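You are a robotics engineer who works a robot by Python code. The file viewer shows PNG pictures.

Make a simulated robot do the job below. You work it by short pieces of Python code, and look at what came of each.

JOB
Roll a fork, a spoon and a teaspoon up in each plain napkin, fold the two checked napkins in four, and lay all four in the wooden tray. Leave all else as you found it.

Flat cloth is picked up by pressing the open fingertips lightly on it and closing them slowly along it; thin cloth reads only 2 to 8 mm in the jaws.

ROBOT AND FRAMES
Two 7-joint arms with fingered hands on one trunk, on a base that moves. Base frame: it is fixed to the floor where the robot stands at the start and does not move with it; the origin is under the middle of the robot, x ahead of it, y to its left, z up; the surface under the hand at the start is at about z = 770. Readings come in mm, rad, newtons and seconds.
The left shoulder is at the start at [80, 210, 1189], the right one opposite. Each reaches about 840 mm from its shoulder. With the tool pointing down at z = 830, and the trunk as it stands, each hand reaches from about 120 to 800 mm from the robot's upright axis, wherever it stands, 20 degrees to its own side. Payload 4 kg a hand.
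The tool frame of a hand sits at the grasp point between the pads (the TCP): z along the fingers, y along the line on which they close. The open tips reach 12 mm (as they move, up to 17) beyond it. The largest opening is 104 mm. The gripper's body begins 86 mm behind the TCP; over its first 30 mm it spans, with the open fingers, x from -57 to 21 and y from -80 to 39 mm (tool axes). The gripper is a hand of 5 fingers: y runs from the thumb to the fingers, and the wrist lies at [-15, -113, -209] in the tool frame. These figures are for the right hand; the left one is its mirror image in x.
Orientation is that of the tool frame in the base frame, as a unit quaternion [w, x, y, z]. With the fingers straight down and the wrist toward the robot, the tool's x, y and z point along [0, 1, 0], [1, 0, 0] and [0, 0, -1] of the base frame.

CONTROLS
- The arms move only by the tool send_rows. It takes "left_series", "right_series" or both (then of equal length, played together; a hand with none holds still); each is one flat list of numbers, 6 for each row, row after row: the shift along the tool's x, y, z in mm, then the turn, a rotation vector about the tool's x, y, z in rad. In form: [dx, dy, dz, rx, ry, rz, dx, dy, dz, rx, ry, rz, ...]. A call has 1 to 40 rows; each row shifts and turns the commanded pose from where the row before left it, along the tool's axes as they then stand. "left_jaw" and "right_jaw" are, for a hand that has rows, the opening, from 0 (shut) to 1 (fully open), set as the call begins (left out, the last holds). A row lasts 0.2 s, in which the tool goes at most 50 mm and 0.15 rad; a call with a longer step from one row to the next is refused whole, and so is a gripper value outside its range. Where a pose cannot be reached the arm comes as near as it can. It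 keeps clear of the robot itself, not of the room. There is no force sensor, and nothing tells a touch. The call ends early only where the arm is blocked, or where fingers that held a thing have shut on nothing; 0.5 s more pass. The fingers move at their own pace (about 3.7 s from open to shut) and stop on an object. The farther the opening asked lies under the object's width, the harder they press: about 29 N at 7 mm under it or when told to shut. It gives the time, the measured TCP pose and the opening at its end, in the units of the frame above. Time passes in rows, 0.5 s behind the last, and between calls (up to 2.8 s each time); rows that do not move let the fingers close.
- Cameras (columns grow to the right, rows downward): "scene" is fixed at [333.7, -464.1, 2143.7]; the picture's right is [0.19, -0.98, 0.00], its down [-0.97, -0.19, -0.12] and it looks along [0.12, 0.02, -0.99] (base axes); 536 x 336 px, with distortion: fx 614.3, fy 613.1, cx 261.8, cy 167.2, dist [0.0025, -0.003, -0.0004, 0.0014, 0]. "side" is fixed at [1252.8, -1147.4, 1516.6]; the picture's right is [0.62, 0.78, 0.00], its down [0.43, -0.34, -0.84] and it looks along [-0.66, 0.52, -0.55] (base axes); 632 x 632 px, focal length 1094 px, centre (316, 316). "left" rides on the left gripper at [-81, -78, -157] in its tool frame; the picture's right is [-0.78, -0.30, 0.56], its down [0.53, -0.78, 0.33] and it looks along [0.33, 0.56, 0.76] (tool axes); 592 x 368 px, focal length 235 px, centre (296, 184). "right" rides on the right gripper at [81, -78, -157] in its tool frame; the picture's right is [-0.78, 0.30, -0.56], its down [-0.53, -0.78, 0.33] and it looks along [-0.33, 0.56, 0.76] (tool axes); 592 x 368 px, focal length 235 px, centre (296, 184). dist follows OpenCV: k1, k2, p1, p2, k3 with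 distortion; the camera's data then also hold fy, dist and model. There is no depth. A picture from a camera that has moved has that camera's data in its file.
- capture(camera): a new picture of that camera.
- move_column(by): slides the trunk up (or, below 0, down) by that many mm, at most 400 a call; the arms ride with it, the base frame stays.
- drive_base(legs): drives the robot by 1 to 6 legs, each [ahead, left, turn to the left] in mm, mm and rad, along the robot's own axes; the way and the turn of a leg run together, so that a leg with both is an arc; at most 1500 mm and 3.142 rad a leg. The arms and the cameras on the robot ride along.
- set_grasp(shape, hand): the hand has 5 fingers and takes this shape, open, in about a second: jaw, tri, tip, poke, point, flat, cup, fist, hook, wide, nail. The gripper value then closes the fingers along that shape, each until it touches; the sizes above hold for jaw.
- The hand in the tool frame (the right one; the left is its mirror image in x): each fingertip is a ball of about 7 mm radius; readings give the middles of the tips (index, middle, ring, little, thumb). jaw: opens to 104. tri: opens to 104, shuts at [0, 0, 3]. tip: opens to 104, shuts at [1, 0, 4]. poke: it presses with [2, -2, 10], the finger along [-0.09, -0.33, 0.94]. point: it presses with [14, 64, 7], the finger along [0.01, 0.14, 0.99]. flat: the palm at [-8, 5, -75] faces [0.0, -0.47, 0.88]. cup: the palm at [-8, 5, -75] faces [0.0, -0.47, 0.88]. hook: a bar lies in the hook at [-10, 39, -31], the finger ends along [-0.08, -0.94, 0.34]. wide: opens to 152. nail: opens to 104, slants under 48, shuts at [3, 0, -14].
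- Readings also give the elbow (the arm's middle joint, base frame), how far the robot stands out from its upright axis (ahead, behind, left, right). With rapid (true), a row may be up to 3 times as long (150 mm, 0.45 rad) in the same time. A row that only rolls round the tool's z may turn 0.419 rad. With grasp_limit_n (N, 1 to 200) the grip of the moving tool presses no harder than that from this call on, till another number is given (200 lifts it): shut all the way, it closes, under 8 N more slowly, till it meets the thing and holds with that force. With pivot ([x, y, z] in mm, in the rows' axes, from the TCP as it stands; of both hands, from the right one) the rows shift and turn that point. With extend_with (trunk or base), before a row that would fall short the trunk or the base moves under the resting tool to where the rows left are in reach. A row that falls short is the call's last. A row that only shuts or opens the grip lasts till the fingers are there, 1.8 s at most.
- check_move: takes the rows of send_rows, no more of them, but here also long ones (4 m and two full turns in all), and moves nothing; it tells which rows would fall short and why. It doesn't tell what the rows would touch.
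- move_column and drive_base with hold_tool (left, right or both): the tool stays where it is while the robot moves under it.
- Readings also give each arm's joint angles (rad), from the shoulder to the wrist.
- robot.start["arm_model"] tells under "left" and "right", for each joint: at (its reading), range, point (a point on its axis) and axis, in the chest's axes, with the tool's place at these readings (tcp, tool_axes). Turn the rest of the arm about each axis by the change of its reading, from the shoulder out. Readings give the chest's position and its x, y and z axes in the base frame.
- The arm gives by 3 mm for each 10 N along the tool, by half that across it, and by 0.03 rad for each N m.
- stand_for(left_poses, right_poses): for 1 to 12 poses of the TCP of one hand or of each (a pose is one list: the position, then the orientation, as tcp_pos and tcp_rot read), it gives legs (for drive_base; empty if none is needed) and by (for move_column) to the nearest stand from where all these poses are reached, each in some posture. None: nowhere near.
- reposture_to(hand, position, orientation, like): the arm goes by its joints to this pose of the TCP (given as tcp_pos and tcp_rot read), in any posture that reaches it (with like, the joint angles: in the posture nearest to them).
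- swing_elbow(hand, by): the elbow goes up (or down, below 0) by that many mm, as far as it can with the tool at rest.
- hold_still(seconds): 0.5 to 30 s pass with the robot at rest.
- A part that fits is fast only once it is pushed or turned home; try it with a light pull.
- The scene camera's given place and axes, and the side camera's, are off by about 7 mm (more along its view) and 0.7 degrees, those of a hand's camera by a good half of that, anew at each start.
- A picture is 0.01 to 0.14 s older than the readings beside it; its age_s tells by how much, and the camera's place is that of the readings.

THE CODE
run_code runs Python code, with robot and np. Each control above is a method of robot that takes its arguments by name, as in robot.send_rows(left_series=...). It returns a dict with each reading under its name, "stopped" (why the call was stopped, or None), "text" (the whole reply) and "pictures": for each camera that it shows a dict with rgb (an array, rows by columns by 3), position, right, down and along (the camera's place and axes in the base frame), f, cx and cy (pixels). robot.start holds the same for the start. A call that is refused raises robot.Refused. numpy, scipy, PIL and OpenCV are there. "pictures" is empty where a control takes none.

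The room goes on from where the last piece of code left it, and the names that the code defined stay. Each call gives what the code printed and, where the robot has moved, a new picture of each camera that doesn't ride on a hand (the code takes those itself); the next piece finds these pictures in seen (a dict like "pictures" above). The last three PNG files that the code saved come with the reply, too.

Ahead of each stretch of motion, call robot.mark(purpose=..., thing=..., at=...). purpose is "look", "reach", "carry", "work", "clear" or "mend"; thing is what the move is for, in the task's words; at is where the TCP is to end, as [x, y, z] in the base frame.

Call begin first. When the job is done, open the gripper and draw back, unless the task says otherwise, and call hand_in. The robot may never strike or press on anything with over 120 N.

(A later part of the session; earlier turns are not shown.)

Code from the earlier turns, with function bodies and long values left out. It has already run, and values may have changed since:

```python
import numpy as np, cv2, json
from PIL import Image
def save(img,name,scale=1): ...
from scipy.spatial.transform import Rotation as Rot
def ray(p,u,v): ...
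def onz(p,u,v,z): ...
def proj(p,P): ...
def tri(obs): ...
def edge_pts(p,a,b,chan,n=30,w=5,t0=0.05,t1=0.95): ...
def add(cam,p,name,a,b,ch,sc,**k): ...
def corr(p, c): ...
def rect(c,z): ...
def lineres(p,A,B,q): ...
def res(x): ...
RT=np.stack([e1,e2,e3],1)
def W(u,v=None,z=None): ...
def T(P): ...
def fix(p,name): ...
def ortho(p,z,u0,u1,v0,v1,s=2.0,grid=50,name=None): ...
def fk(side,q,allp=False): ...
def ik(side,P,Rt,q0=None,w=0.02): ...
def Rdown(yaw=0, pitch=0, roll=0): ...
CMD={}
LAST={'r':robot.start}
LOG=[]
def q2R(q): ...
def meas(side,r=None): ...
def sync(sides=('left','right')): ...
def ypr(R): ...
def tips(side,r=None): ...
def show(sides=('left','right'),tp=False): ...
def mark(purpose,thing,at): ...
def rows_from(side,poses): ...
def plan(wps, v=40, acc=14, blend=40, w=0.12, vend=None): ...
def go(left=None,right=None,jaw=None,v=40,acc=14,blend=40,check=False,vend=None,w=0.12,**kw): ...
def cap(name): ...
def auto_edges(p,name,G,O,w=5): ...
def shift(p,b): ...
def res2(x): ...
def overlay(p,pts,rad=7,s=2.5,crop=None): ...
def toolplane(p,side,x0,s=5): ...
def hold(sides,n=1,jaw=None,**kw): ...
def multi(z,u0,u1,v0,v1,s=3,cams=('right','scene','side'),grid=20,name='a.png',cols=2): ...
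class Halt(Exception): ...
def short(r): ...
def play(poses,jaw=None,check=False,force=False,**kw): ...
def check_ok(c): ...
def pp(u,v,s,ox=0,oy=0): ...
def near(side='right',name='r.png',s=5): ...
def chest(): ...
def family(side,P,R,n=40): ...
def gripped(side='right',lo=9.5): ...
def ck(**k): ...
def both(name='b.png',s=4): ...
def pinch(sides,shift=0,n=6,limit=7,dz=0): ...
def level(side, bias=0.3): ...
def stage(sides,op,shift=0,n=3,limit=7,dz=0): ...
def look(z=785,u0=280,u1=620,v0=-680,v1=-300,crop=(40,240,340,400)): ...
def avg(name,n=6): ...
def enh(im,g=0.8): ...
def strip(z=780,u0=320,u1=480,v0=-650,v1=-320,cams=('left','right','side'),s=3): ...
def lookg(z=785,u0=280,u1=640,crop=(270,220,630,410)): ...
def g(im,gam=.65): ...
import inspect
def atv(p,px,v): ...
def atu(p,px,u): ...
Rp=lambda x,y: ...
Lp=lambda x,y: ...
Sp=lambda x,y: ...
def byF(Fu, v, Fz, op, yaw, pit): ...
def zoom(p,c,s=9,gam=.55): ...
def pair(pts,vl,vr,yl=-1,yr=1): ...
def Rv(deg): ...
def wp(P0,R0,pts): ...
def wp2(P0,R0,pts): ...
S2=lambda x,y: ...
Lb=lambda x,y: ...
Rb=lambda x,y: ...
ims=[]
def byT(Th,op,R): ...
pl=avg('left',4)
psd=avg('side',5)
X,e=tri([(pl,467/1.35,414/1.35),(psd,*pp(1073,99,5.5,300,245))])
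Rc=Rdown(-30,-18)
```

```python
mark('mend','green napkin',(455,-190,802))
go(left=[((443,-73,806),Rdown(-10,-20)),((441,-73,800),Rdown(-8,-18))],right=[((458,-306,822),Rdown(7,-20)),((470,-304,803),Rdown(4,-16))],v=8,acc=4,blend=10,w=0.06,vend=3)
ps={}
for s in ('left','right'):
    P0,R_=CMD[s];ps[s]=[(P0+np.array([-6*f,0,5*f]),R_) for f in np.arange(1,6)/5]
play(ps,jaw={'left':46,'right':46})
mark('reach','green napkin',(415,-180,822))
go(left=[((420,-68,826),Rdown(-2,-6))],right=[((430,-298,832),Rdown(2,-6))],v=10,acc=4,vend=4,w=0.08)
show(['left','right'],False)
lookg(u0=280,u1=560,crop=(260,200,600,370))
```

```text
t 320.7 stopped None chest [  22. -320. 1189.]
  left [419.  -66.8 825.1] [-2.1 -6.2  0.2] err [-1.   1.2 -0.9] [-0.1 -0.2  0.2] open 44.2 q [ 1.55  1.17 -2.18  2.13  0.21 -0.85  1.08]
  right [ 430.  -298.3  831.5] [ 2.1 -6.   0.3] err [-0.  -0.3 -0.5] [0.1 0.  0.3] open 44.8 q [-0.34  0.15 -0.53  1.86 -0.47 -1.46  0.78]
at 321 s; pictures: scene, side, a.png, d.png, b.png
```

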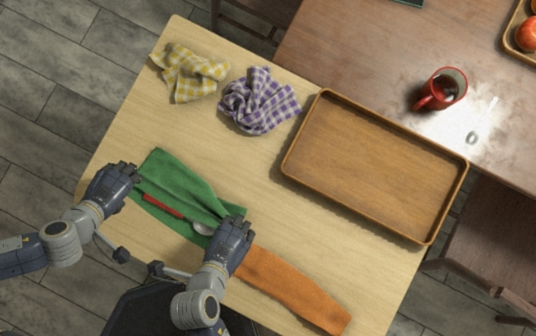

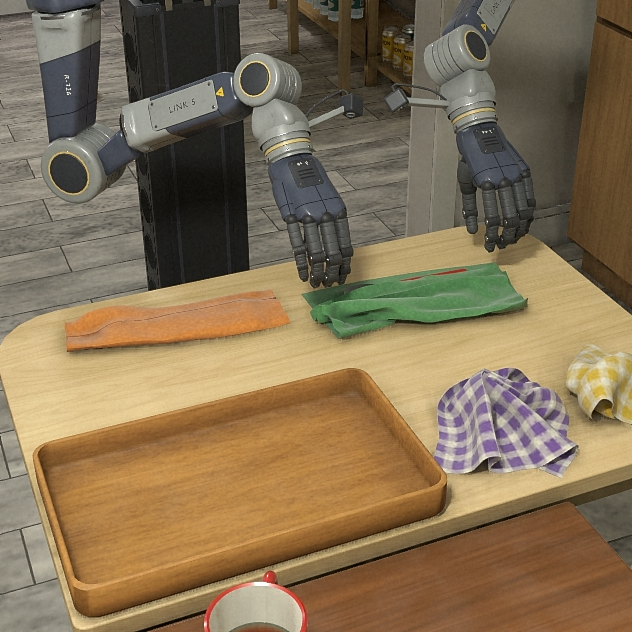

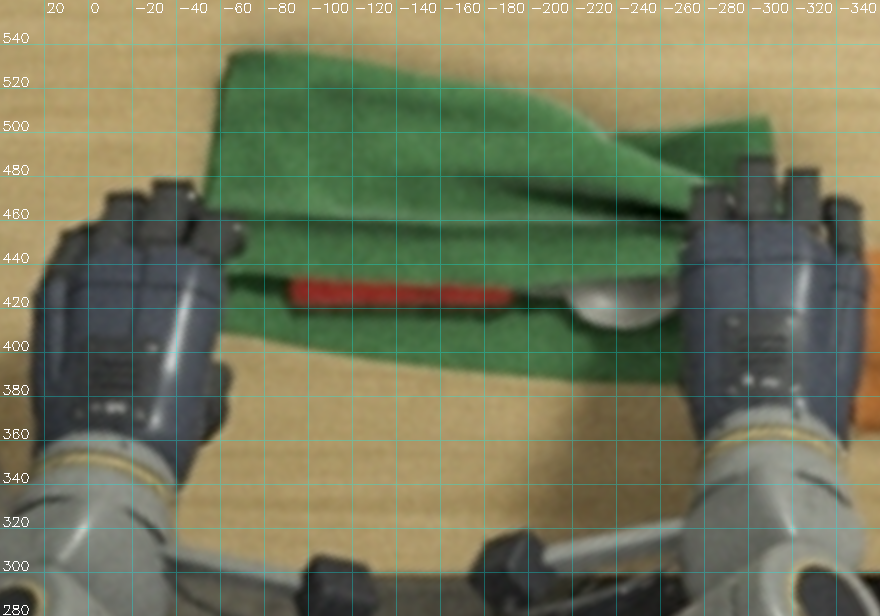

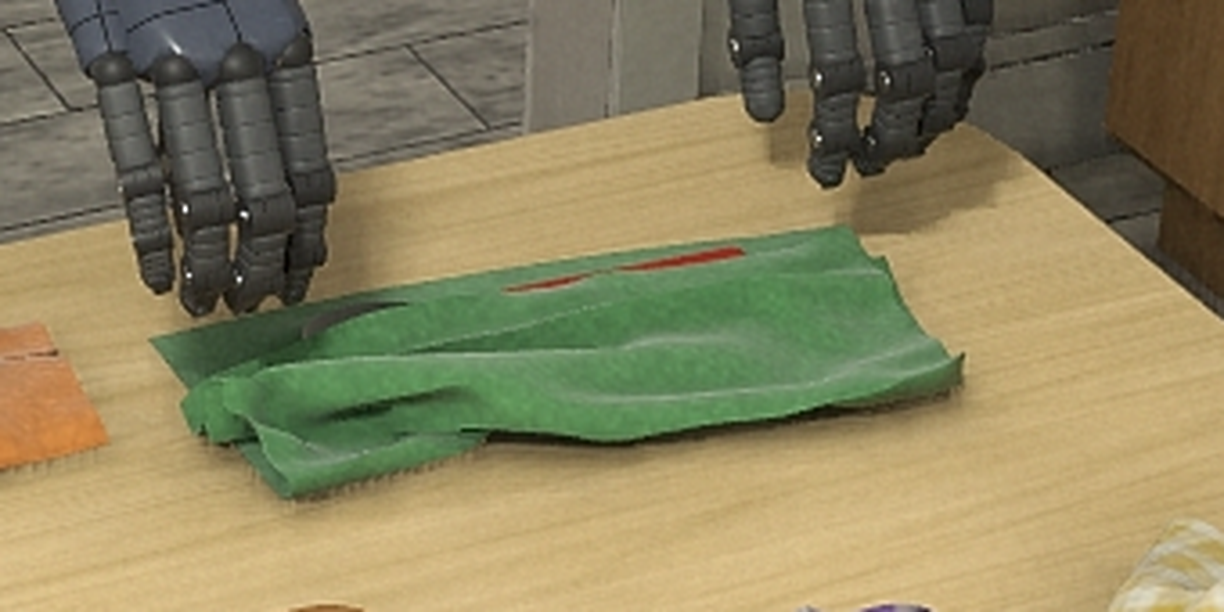

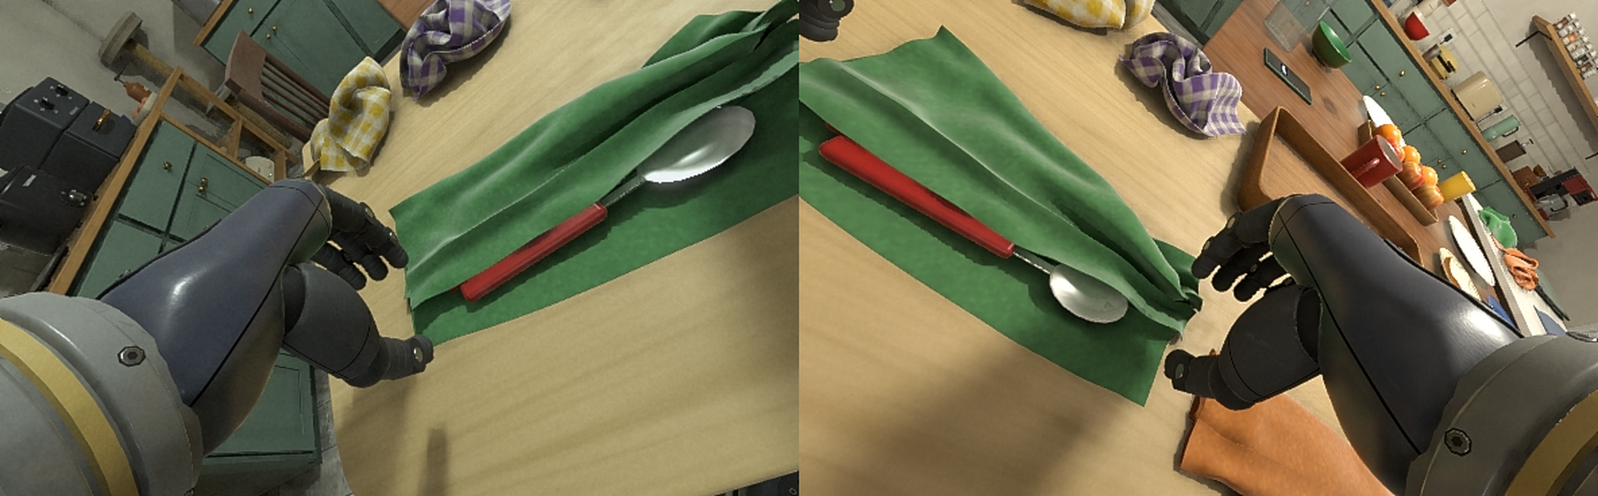

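```python
mark('reach','green napkin',(385,-176,781))
go(left=[byF(430,-64,798,54,-1,1.5),byF(431,-64,776.2,54,-1,2)],right=[byF(413,-288,800,54,1,1.5),byF(412,-288,775.8,54,1,2)],jaw={'left':54,'right':54},v=12,acc=5,blend=10,w=0.08,vend=3)
show(['left','right'],True)
both('a.png')
mark('work','green napkin',(314,-176,773))
go(left=[byF(358,-64,776.0,54,-1,2),byF(344,-64,776.0,54,-1,-13.5)],right=[byF(358,-288,775.7,54,1,2),byF(347,-288,775.7,54,1,-13.5)],v=12,acc=4,blend=0,w=0.08,vend=6)
show(['left','right'],True)
ims=[ortho(avg(n,2),771.5,280,420,-330,-10,3.6,grid=10) for n in ('left','right')]
Image.fromarray(np.vstack(ims)).save('b.png')
save(cap('side')['rgb'][220:360,290:560],'d.png',4.5)
```

```text
t 322.9 stopped None chest [  21. -320. 1189.]
  left [396.4 -63.2 782.6] [-1.   1.2  0.3] err [-0.7  0.8  1.2] [ 0.  -0.8  0.3] open 53.8 q [ 1.51  1.15 -2.25  2.05  0.27 -0.86  1.08]
    tool tips [[-5.8, 32.9, 3.9], [11.2, 33.5, 2.9], [28.4, 33.6, -0.6], [42.2, 36.0, -10.9], [-0.4, -37.0, 2.8]]
    tips [[429.1, -69.6, 778.0], [430.1, -52.6, 779.1], [430.5, -35.4, 782.7], [433.4, -21.7, 793.0], [359.4, -62.9, 780.6]]
  right [ 378.7 -287.8  783.2] [1.1 1.7 0.2] err [0.6 0.2 2.2] [ 0.1 -0.3  0.2] open 52.4 q [-0.39  0.08 -0.56  1.8  -0.44 -1.48  0.89]
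    tool tips [[5.8, 33.1, 3.8], [-11.3, 34.0, 2.8], [-28.7, 34.2, -0.4], [-41.8, 36.3, -12.2], [0.1, -34.4, 3.4]]
    tips [[411.6, -281.3, 778.4], [412.8, -298.4, 779.3], [413.5, -315.8, 782.5], [416.2, -328.9, 794.2], [344.2, -288.3, 780.8]]
left hand would fall short: row 9, 10, 11 (row 9: joint 1, 3 at its end (1 is at the shoulder); short by 7.0 mm and 0.087 rad; another posture of the arm reaches the last pose; with extend_with the robot looks for a place from which the rows are in reach)
left fingertips at the last pose, as now bent (base frame): [[309.0, -163.0, 775.0], [315.0, -147.0, 777.0], [319.0, -130.0, 780.0], [322.0, -117.0, 792.0], [246.0, -137.0, 760.0]]
right fingertips at the last pose, as now bent (base frame): [[254.0, -367.0, 776.0], [250.0, -383.0, 777.0], [245.0, -400.0, 780.0], [240.0, -413.0, 792.0], [188.0, -355.0, 761.0]]
Traceback (most recent call last):
  File "code120", line 6, in <module>
    go(left=[byF(358,-64,776.0,54,-1,2),byF(344,-64,776.0,54,-1,-13.5)],right=[byF(358,-288,775.7,54,1,2),byF(347,-288,775.7,54,1,-13.5)],v=12,acc=4,blend=0,w=0.08,vend=6)
    ~~^^^^^^^^^^^^^^^^^^^^^^^^^^^^^^^^^^^^^^^^^^^^^^^^^^^^^^^^^^^^^^^^^^^^^^^^^^^^^^^^^^^^^^^^^^^^^^^^^^^^^^^^^^^^^^^^^^^^^^^^^^^^^^^^^^^^^^^^^^^^^^^^^^^^^^^^^^^^^^^^^^^^^
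  File "code7", line 69, in go
    return play(plan(wps,v,acc,blend,w,vend),jaw,check,**kw)
  File "code15", line 11, in play
    if not check_ok(c): print(c['text']);raise Halt('check')
                                         ^^^^^^^^^^^^^^^^^^^
Halt: check
at 323 s; pictures: scene, side, a.png
```

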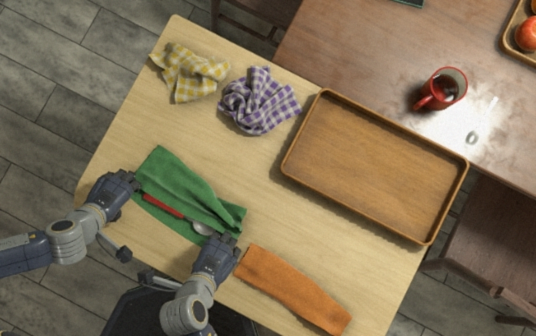

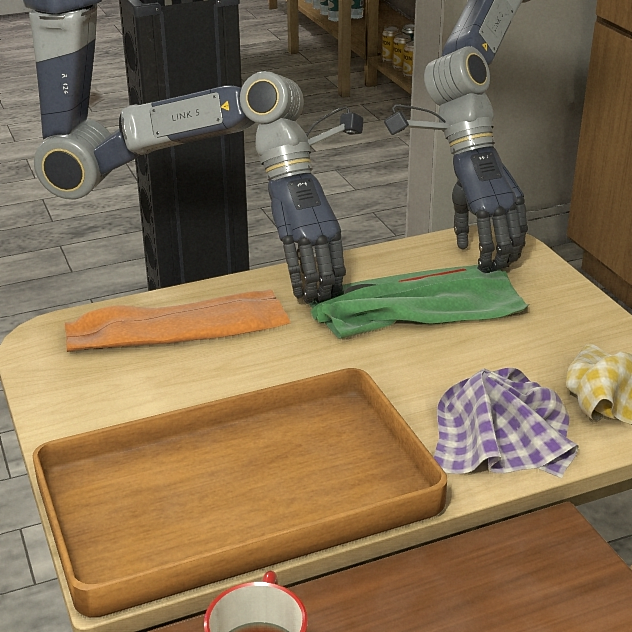

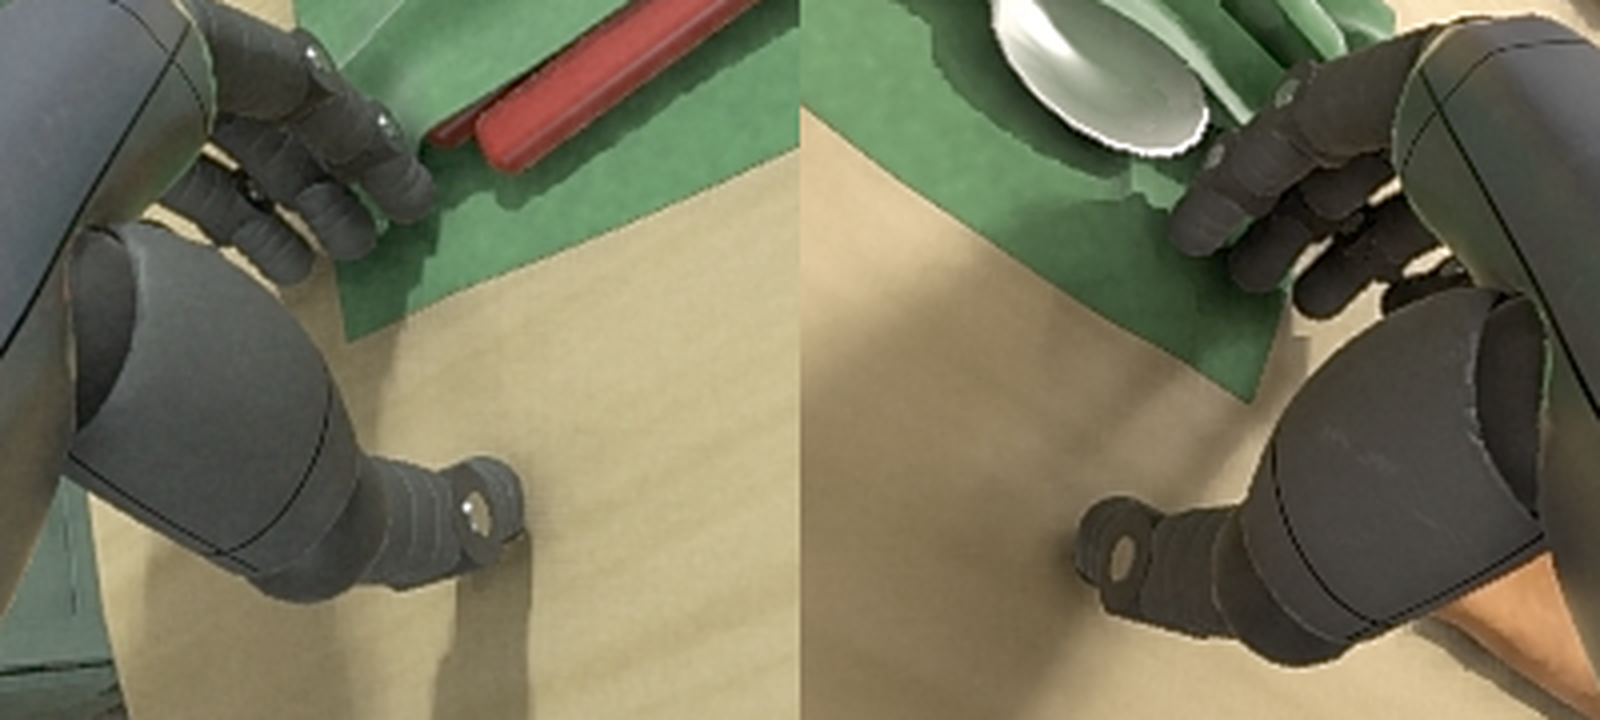

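```python
r=LAST['r'];print(T(np.array(r['left_elbow'])).round(),T(np.array(r['right_elbow'])).round())
for r_ in LOG:
    if abs(r_['time']-208.6)<.3 or abs(r_['time']-211.6)<.3 or abs(r_['time']-274.4)<.3: print(r_['time'],T(np.array(r_['left_elbow'])).round(),r_['left_joint angles'])
print([ (j['range']) for j in robot.start['arm_model']['left']['joints']] if 'joints' in robot.start['arm_model']['left'] else robot.start['arm_model']['left'])
```

```text
[  96.  170. 1078.] [ 111. -537.  889.]
208.6 [-110. -176.  983.] [0.276, -0.752, 0.227, 2.159, 0.761, -0.695, -0.817]
211.6 [-150. -158. 1027.] [0.162, -0.935, 0.278, 1.981, 1.876, -0.428, -1.838]
274.4 [  -1. -127.  905.] [0.143, -0.274, 0.091, 2.035, 0.236, -1.033, -0.307]
{'at': [-1.28805, 0.68225, 0.56374, 1.76662, -0.76934, -1.71845, 0.366], 'range': [[-1.8675, 1.8675], [-1.15192, 2.16421], [-2.56563, 2.56563], [0.03491, 2.56563], [-2.86234, 2.86234], [-2.00713, 2.00713], [-3.00197, 3.00197]], 'point': [[78.1, 211.9, 69.9], [78.2, 211.8, -0.1], [94.2, 157.2, -69.8], [117.5, 39.4, -243.3], [173.5, 19.3, -165.3], [305.6, -52.8, -27.6], [347.8, -52.8, -83.4]], 'axis': [[-0.0015, 0.0015, 1.0], [-0.9603, -0.279, -0.001], [-0.1771, 0.6067, 0.775], [-0.6965, -0.6336, 0.3368], [-0.6476, 0.353, -0.6753], [-0.2854, -0.9341, -0.2145], [-0.6035, 0.0013, 0.7974]], 'slides': [False, False, False, False, False, False, False], 'tcp': [419.5, -68.1, -236.5], 'tool_axes': [[0.0, 1.0, -0.0016], [1.0, 0.0, 0.0021], [0.0021, -0.0016, -1.0]]}
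at 323 s; pictures: none, as the robot has not moved
```

```python
mark('mend','green napkin',(397,-64,782))
r=robot.swing_elbow(hand='left',by=-175);LAST['r']=r;LOG.append({k:v for k,v in r.items() if k!='pictures'})
print(r['text'][:300]);print(T(np.array(r['left_elbow'])).round())
show(['left','right'],True)
print(ck(left=[byF(358,-64,776.0,54,-1,2),byF(344,-64,776.0,54,-1,-13.5),byF(309,-64,776.0,17,-1,-28)],right=[byF(358,-288,775.7,54,1,2),byF(347,-288,775.7,54,1,-13.5),byF(311,-288,775.7,17,1,-28)],v=12,acc=4,blend=0,w=0.08,vend=6))
```

```text
time: 324.1
left_tcp_pos: [362.9, -171.9, 783.1]
left_tcp_rot: [-0.012, 0.806, 0.592, -0.004]
left_opening: 54.5
left_shape: jaw
left_fingertips: [[-6.4, 35.1, 4.1], [11.1, 33.4, 3.8], [28.4, 33.6, -0.6], [42.2, 36.0, -10.9], [-0.4, -37.0, 2.8]]
left_joint angles: [1.841, 0.764, -2.145, 2.049, 0.325
[ 23.  92. 980.]
t 324.1 stopped None chest [  21. -320. 1189.]
  left [396.5 -63.7 783.1] [-1.2  1.4  0.4] err [-0.7  0.3  1.7] [-0.2 -0.6  0.4] open 54.5 q [ 1.84  0.76 -2.14  2.05  0.32 -1.01  0.51]
    tool tips [[-6.4, 35.1, 4.1], [11.1, 33.4, 3.8], [28.4, 33.6, -0.6], [42.2, 36.0, -10.9], [-0.4, -37.0, 2.8]]
    tips [[431.3, -70.8, 778.1], [430.0, -53.3, 778.6], [430.7, -36.0, 783.1], [433.6, -22.4, 793.5], [359.4, -63.3, 781.2]]
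  right [ 378.6 -287.5  783.2] [1.3 1.6 0.2] err [0.5 0.5 2.2] [ 0.3 -0.4  0.2] open 54.5 q [-0.39  0.08 -0.56  1.8  -0.44 -1.48  0.89]
    tool tips [[5.8, 34.9, 4.0], [-11.0, 33.6, 4.2], [-28.7, 34.2, -0.4], [-41.8, 36.3, -12.2], [0.1, -34.4, 3.4]]
    tips [[413.3, -280.9, 778.3], [412.3, -297.7, 778.0], [413.5, -315.4, 782.6], [416.2, -328.5, 794.2], [344.2, -288.2, 780.7]]
(15, ['left hand would fall short: row 9, 10, 11, 12, 13, 14 (row 9: joint 1, 3 at its end (1 is at the shoulder); short by 4.0 mm and 0.052 rad; another posture of the arm reaches the last pose; with extend_with the robot looks for a place from which the rows are in reach)'])
at 324 s; pictures: scene, side
```

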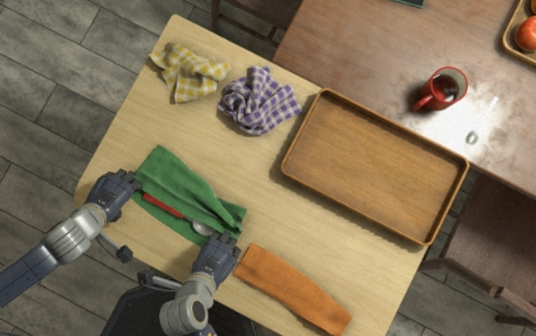

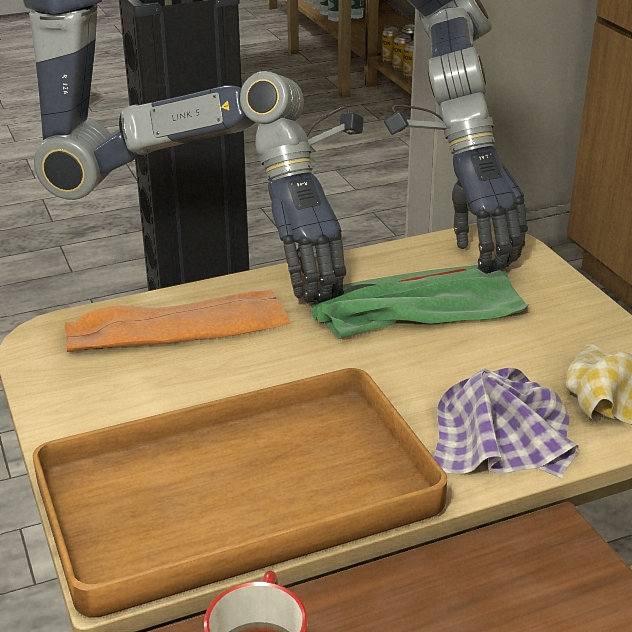

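```python
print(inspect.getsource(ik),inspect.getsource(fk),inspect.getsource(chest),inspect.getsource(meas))
c,A=chest()
q0=np.array(LAST['r']['left_joint angles'])
P1=np.array([400,-45,850.]);R1=Rdown(-8,0)
qa,ep,er=ik('left',A.T@(P1-c),A.T@R1,q0,w=0.001);print(qa.round(2),ep,er)
qb,ep,er=ik('left',A.T@(P1-c),A.T@R1,np.array([0.15,-0.2,0.11,2.04,0.21,-1.22,-0.3]),w=0.001);print(qb.round(2),ep,er)
for t in np.linspace(0,1,9):
    p,R_,J=fk('left',qa+(qb-qa)*t,True);print(round(t,2),(c+A@p).round(),np.round(ypr(A@R_)),(c+A@J[3]).round())
```

```text
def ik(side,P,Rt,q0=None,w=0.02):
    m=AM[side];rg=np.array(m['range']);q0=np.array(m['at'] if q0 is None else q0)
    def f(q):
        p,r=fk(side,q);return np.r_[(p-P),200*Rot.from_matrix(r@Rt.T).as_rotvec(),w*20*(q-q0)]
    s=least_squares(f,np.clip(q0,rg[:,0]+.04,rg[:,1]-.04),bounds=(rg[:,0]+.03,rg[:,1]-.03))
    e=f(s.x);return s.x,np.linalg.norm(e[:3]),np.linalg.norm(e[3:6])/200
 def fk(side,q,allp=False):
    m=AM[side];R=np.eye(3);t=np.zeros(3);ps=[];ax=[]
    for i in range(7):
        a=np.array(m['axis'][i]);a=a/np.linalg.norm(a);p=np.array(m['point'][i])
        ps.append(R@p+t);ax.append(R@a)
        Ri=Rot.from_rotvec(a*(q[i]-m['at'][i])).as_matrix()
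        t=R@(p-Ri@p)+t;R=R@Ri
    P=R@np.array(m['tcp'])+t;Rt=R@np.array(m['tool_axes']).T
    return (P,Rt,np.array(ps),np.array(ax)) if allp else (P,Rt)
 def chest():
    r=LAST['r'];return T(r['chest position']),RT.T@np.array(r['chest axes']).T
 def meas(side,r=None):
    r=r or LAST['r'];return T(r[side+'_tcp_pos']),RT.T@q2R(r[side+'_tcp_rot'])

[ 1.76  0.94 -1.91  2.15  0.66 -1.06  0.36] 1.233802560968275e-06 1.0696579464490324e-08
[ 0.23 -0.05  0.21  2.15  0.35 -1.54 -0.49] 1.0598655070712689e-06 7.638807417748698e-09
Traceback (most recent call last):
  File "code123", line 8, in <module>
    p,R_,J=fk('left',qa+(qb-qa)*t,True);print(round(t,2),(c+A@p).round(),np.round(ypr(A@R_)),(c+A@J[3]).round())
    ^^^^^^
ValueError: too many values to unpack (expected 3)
at 324 s; pictures: none, as the robot has not moved
```

```python
for t in np.linspace(0,1,9):
    p,R_,J,_=fk('left',qa+(qb-qa)*t,True);P=c+A@p;Rt=A@R_
    print(round(t,2),P.round(),np.round(ypr(Rt)),'elbow',(c+A@J[3]).round(),'cam',(P+Rt@[-81,-78,-157]).round())
Pr,Rr_=CMD['right'];print('right cam',(Pr+Rr_@[81,-78,-157]).round())
```

```text
0.0 [400. -45. 850.] [-8. -0.  0.] elbow [  29.  130. 1017.] cam [ 311. -114. 1007.]
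0.12 [461. -65. 909.] [-13. -10.   4.] elbow [ 75. 112. 984.] cam [ 339. -131. 1045.]
0.25 [498. -82. 961.] [-15. -18.   5.] elbow [112.  82. 955.] cam [ 356. -142. 1077.]
0.38 [517. -90. 995.] [-15. -24.   5.] elbow [137.  43. 931.] cam [ 365. -147. 1099.]
0.5 [ 522.  -89. 1004.] [-13. -26.   4.] elbow [148.  -0. 912.] cam [ 368. -146. 1107.]
0.62 [514. -84. 988.] [-11. -24.   1.] elbow [144. -43. 898.] cam [ 366. -141. 1099.]
0.75 [492. -75. 951.] [ -9. -18.  -1.] elbow [127. -79. 890.] cam [ 358. -135. 1076.]
0.88 [454. -64. 901.] [ -8. -10.  -1.] elbow [  99. -106.  888.] cam [ 340. -126. 1043.]
1.0 [400. -45. 850.] [-8. -0.  0.] elbow [  65. -120.  890.] cam [ 311. -114. 1007.]
right cam [ 304. -208.  941.]
at 324 s; pictures: none, as the robot has not moved
```

```python
show(tp=True)
ortho(cap('scene'),780,270,860,-730,80,1.5,name='a.png',grid=50)
save(cap('side')['rgb'],'d.png',1.8)
save(np.hstack([cap('left')['rgb'],cap('right')['rgb']]),'b.png',1.35)
```

```text
t 324.1 stopped None chest [  21. -320. 1189.]
  left [396.5 -63.7 783.1] [-1.2  1.4  0.4] err [-0.7  0.3  1.7] [-0.2 -0.6  0.4] open 54.5 q [ 1.84  0.76 -2.14  2.05  0.32 -1.01  0.51]
    tool tips [[-6.4, 35.1, 4.1], [11.1, 33.4, 3.8], [28.4, 33.6, -0.6], [42.2, 36.0, -10.9], [-0.4, -37.0, 2.8]]
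    tips [[431.3, -70.8, 778.1], [430.0, -53.3, 778.6], [430.7, -36.0, 783.1], [433.6, -22.4, 793.5], [359.4, -63.3, 781.2]]
  right [ 378.6 -287.5  783.2] [1.3 1.6 0.2] err [0.5 0.5 2.2] [ 0.3 -0.4  0.2] open 54.5 q [-0.39  0.08 -0.56  1.8  -0.44 -1.48  0.89]
    tool tips [[5.8, 34.9, 4.0], [-11.0, 33.6, 4.2], [-28.7, 34.2, -0.4], [-41.8, 36.3, -12.2], [0.1, -34.4, 3.4]]
    tips [[413.3, -280.9, 778.3], [412.3, -297.7, 778.0], [413.5, -315.4, 782.6], [416.2, -328.5, 794.2], [344.2, -288.2, 780.7]]
at 324 s; pictures: a.png, d.png, b.png
```

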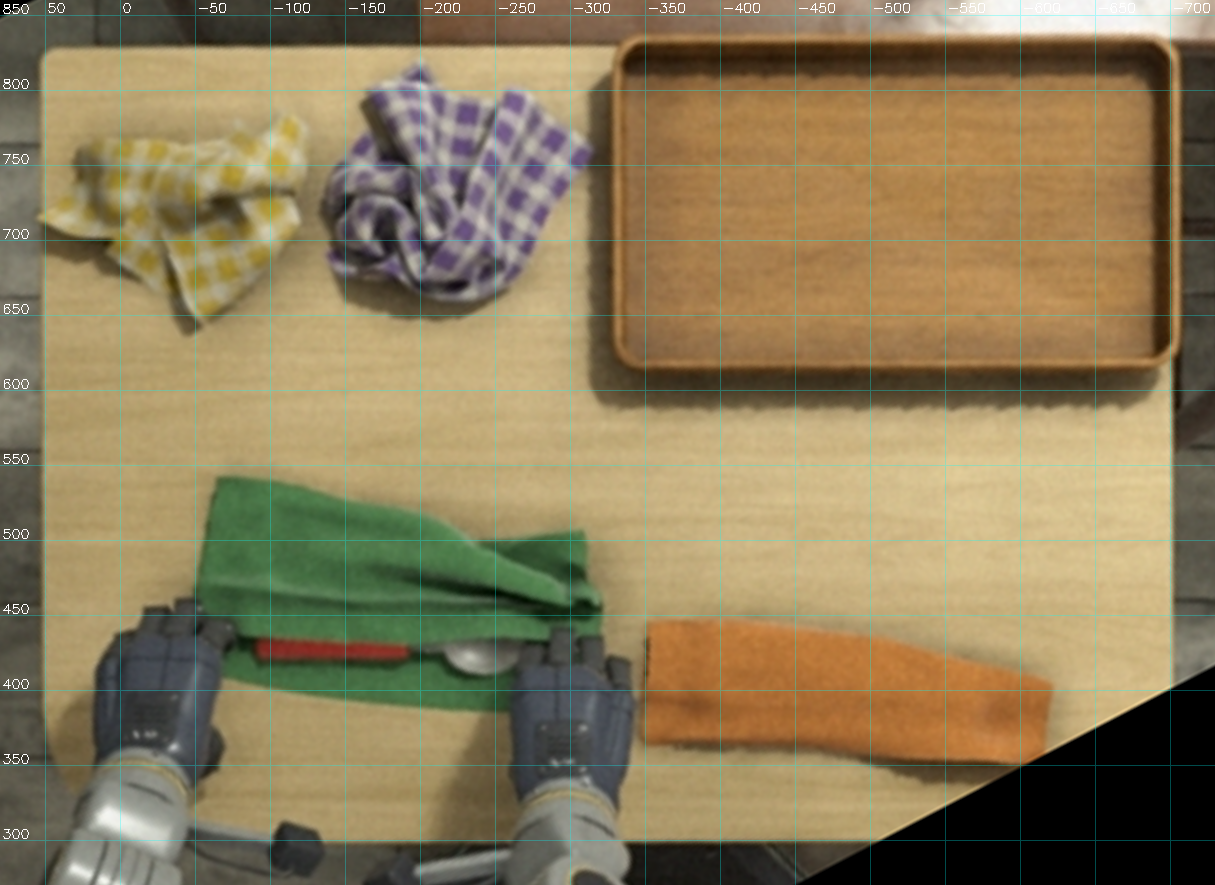

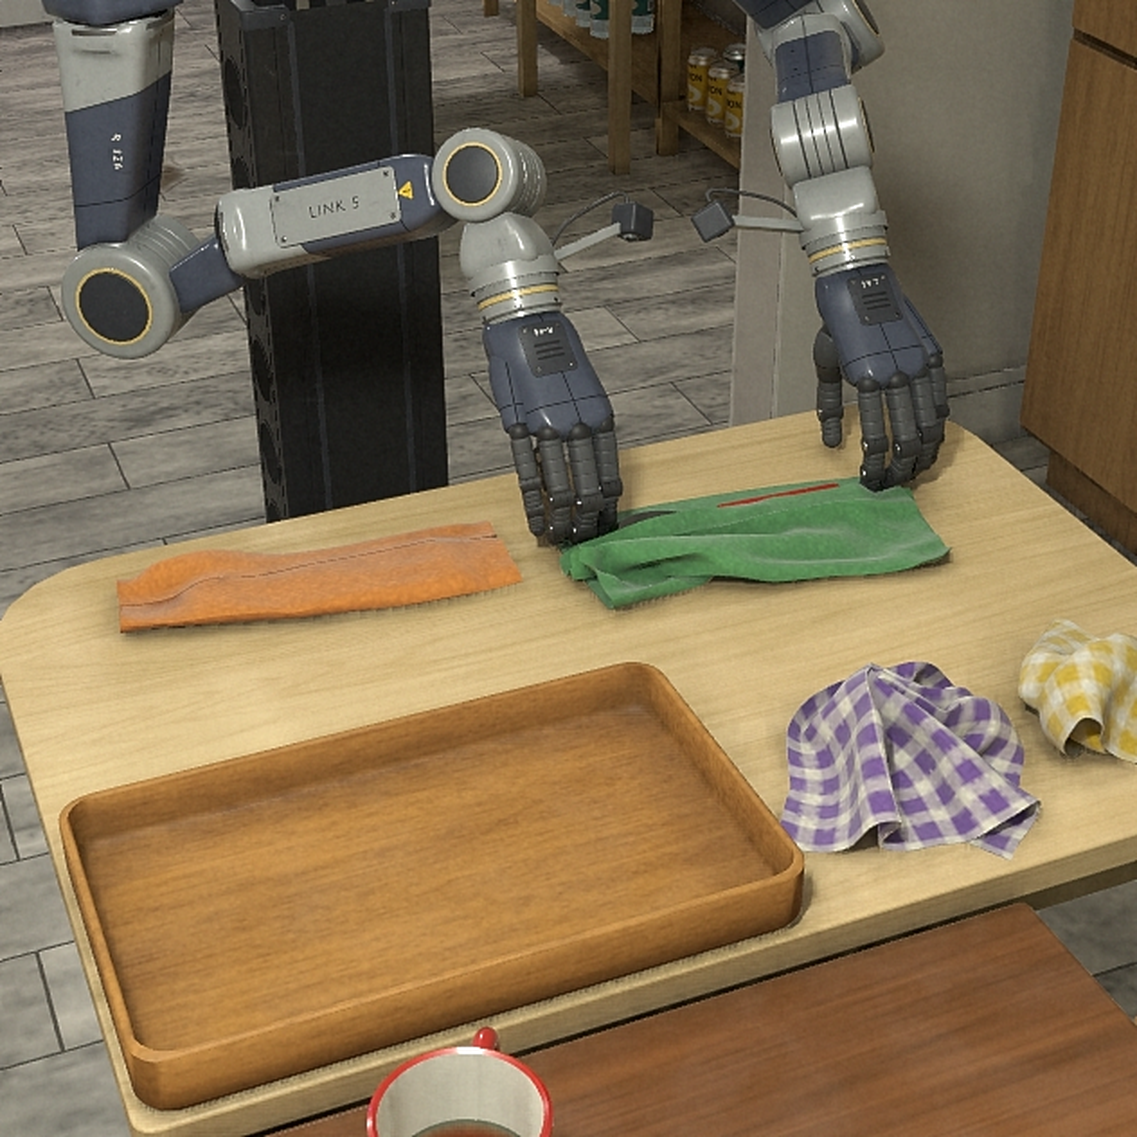

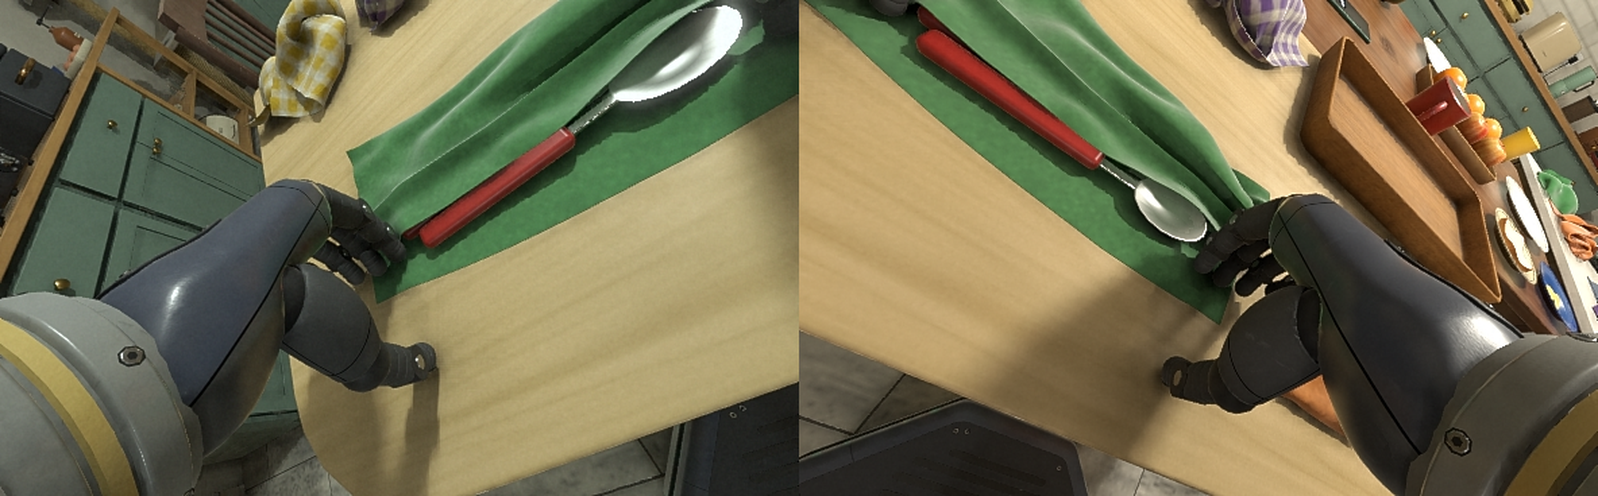

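```python
def R2q(Rt):
    q=Rot.from_matrix(RT@Rt).as_quat();return [float(q[3]),float(q[0]),float(q[1]),float(q[2])]
mark('mend','left arm posture',(400,-45,850))
go(left=[((398,-62,800),Rdown(-3,1)),((400,-45,850),Rdown(-8,0))],v=40)
show(['left'])
print(R2q(Rdown(-8,0)),LAST['r']['left_tcp_rot'])
r=robot.reposture_to(hand='left',position=[float(a) for a in W((400,-45,850))],orientation=R2q(Rdown(-8,0)),like=[0.23,-0.05,0.21,2.15,0.35,-1.54,-0.49])
LAST['r']=r;sync(['left']);show()
lookg()
```

```text
t 325.5 stopped None chest [  21. -319. 1189.]
  left [399.1 -44.1 850.3] [-8.   0.   0.2] err [-0.9  0.9  0.3] [0.  0.  0.2] open 54.0 q [ 1.69  1.14 -1.99  2.16  0.66 -0.93  0.55]
[0.0, 0.8396895635172794, 0.5430666965669692, 0.0] [-0.001, 0.84, 0.543, 0.001]
t 329.6 stopped None chest [  21. -320. 1189.]
  left [399.7 -44.5 850.3] [-8.1  0.2  0.1] err [0. 0. 0.] [0. 0. 0.] open 54.0 q [ 0.42 -0.05  0.03  2.15  0.35 -1.55 -0.51]
  right [ 378.9 -287.9  783.7] [1.3 1.5 0.1] err [0.7 0.1 2.7] [ 0.3 -0.5  0.1] open 53.8 q [-0.39  0.08 -0.56  1.8  -0.45 -1.48  0.89]
at 330 s; pictures: scene, side, a.png, d.png, b.png
```

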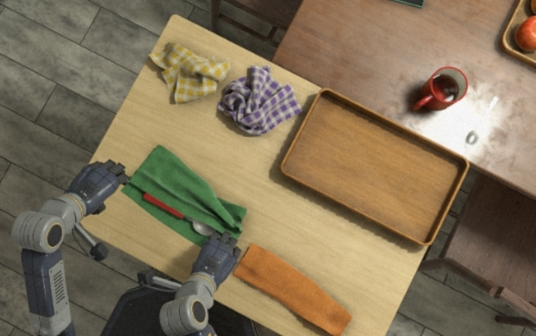

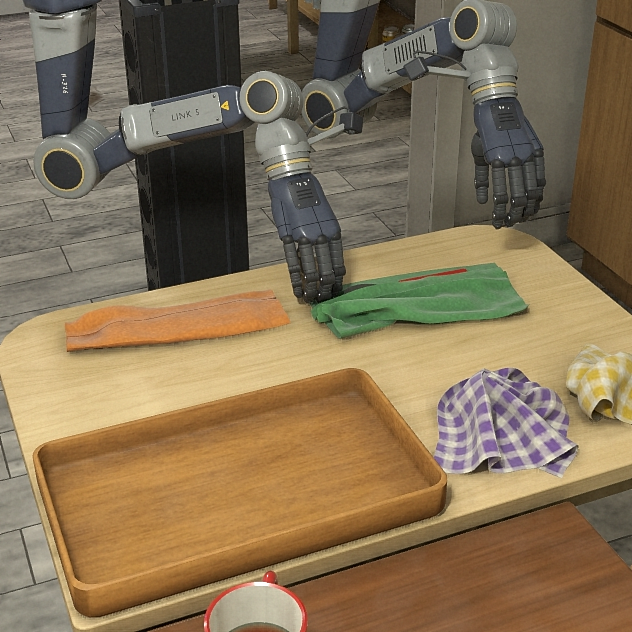

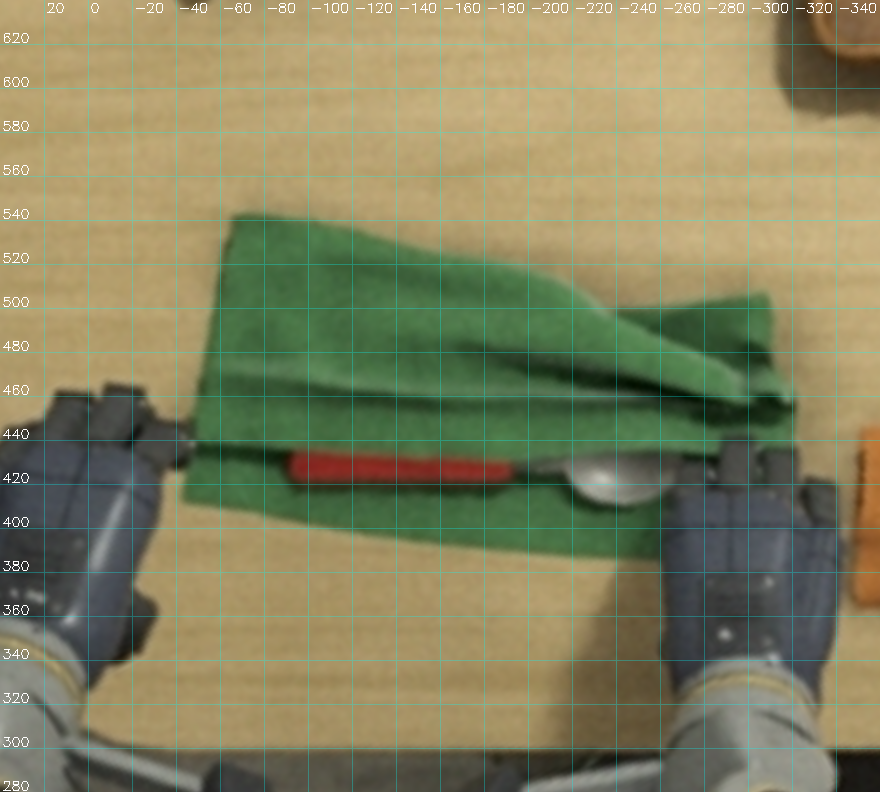

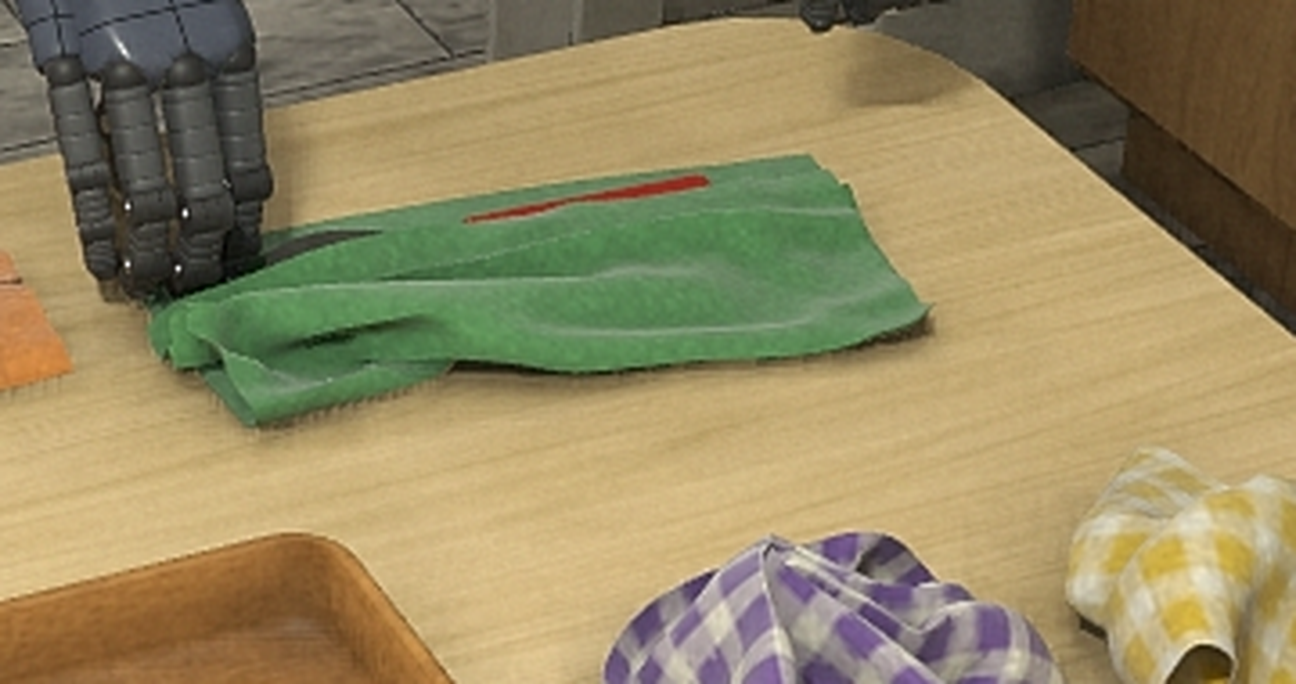

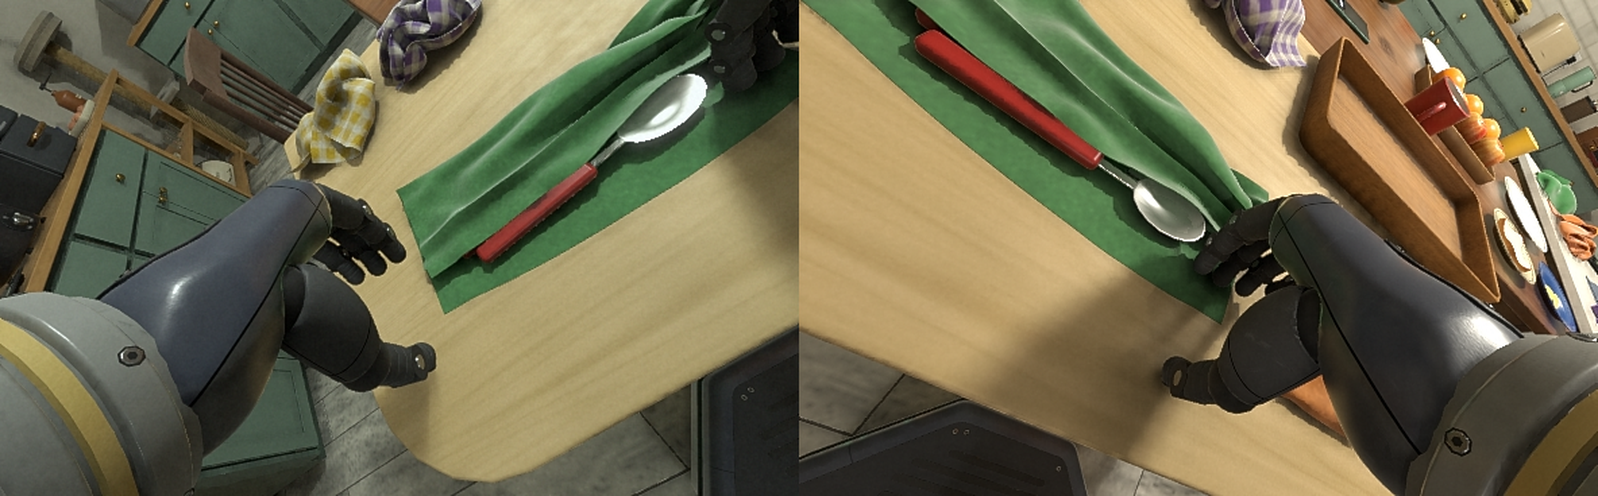

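```python
mark('reach','green napkin near edge',byF(429,-63,776.2,54,-1,2)[0])
go(left=[byF(426,-60,800,54,-2,2),byF(429,-63,776.2,54,-1,2)],v=35,acc=10)
show(tp=True)
print(ck(left=[byF(358,-63,776.2,54,-1,2),byF(344,-63,776,54,-1,-13.5)],right=[byF(358,-288,775.8,54,1,2),byF(347,-288,776,54,1,-13.5)],v=20,acc=8,blend=10,w=0.08))
lookg()
```

```text
t 331.0 stopped None chest [  21. -320. 1190.]
  left [396.1 -63.6 783. ] [-0.9  1.4 -0.2] err [ 1.  -0.6  1.6] [ 0.1 -0.6 -0.2] open 53.6 q [ 0.37 -0.22 -0.04  2.04  0.21 -1.24 -0.36]
    tool tips [[-6.3, 33.5, 4.5], [10.2, 32.0, 3.7], [28.4, 33.6, -0.6], [42.2, 36.0, -10.9], [-0.4, -37.0, 2.8]]
    tips [[429.4, -70.4, 777.7], [428.2, -53.9, 778.5], [430.2, -35.7, 782.6], [433.0, -21.9, 792.8], [359.1, -63.5, 781.1]]
  right [ 378.4 -287.8  783.3] [1.3 1.6 0.2] err [0.2 0.2 2.3] [ 0.3 -0.4  0.2] open 54.4 q [-0.39  0.08 -0.56  1.8  -0.45 -1.48  0.89]
    tool tips [[5.8, 34.3, 3.7], [-11.1, 34.3, 4.2], [-28.7, 34.2, -0.4], [-41.8, 36.3, -12.2], [0.1, -34.4, 3.4]]
    tips [[412.5, -281.2, 778.7], [412.8, -298.1, 778.1], [413.2, -315.7, 782.7], [415.9, -328.8, 794.3], [343.9, -288.4, 780.8]]
(9, ['every row is in reach'])
at 331 s; pictures: scene, side, a.png, d.png, b.png
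```

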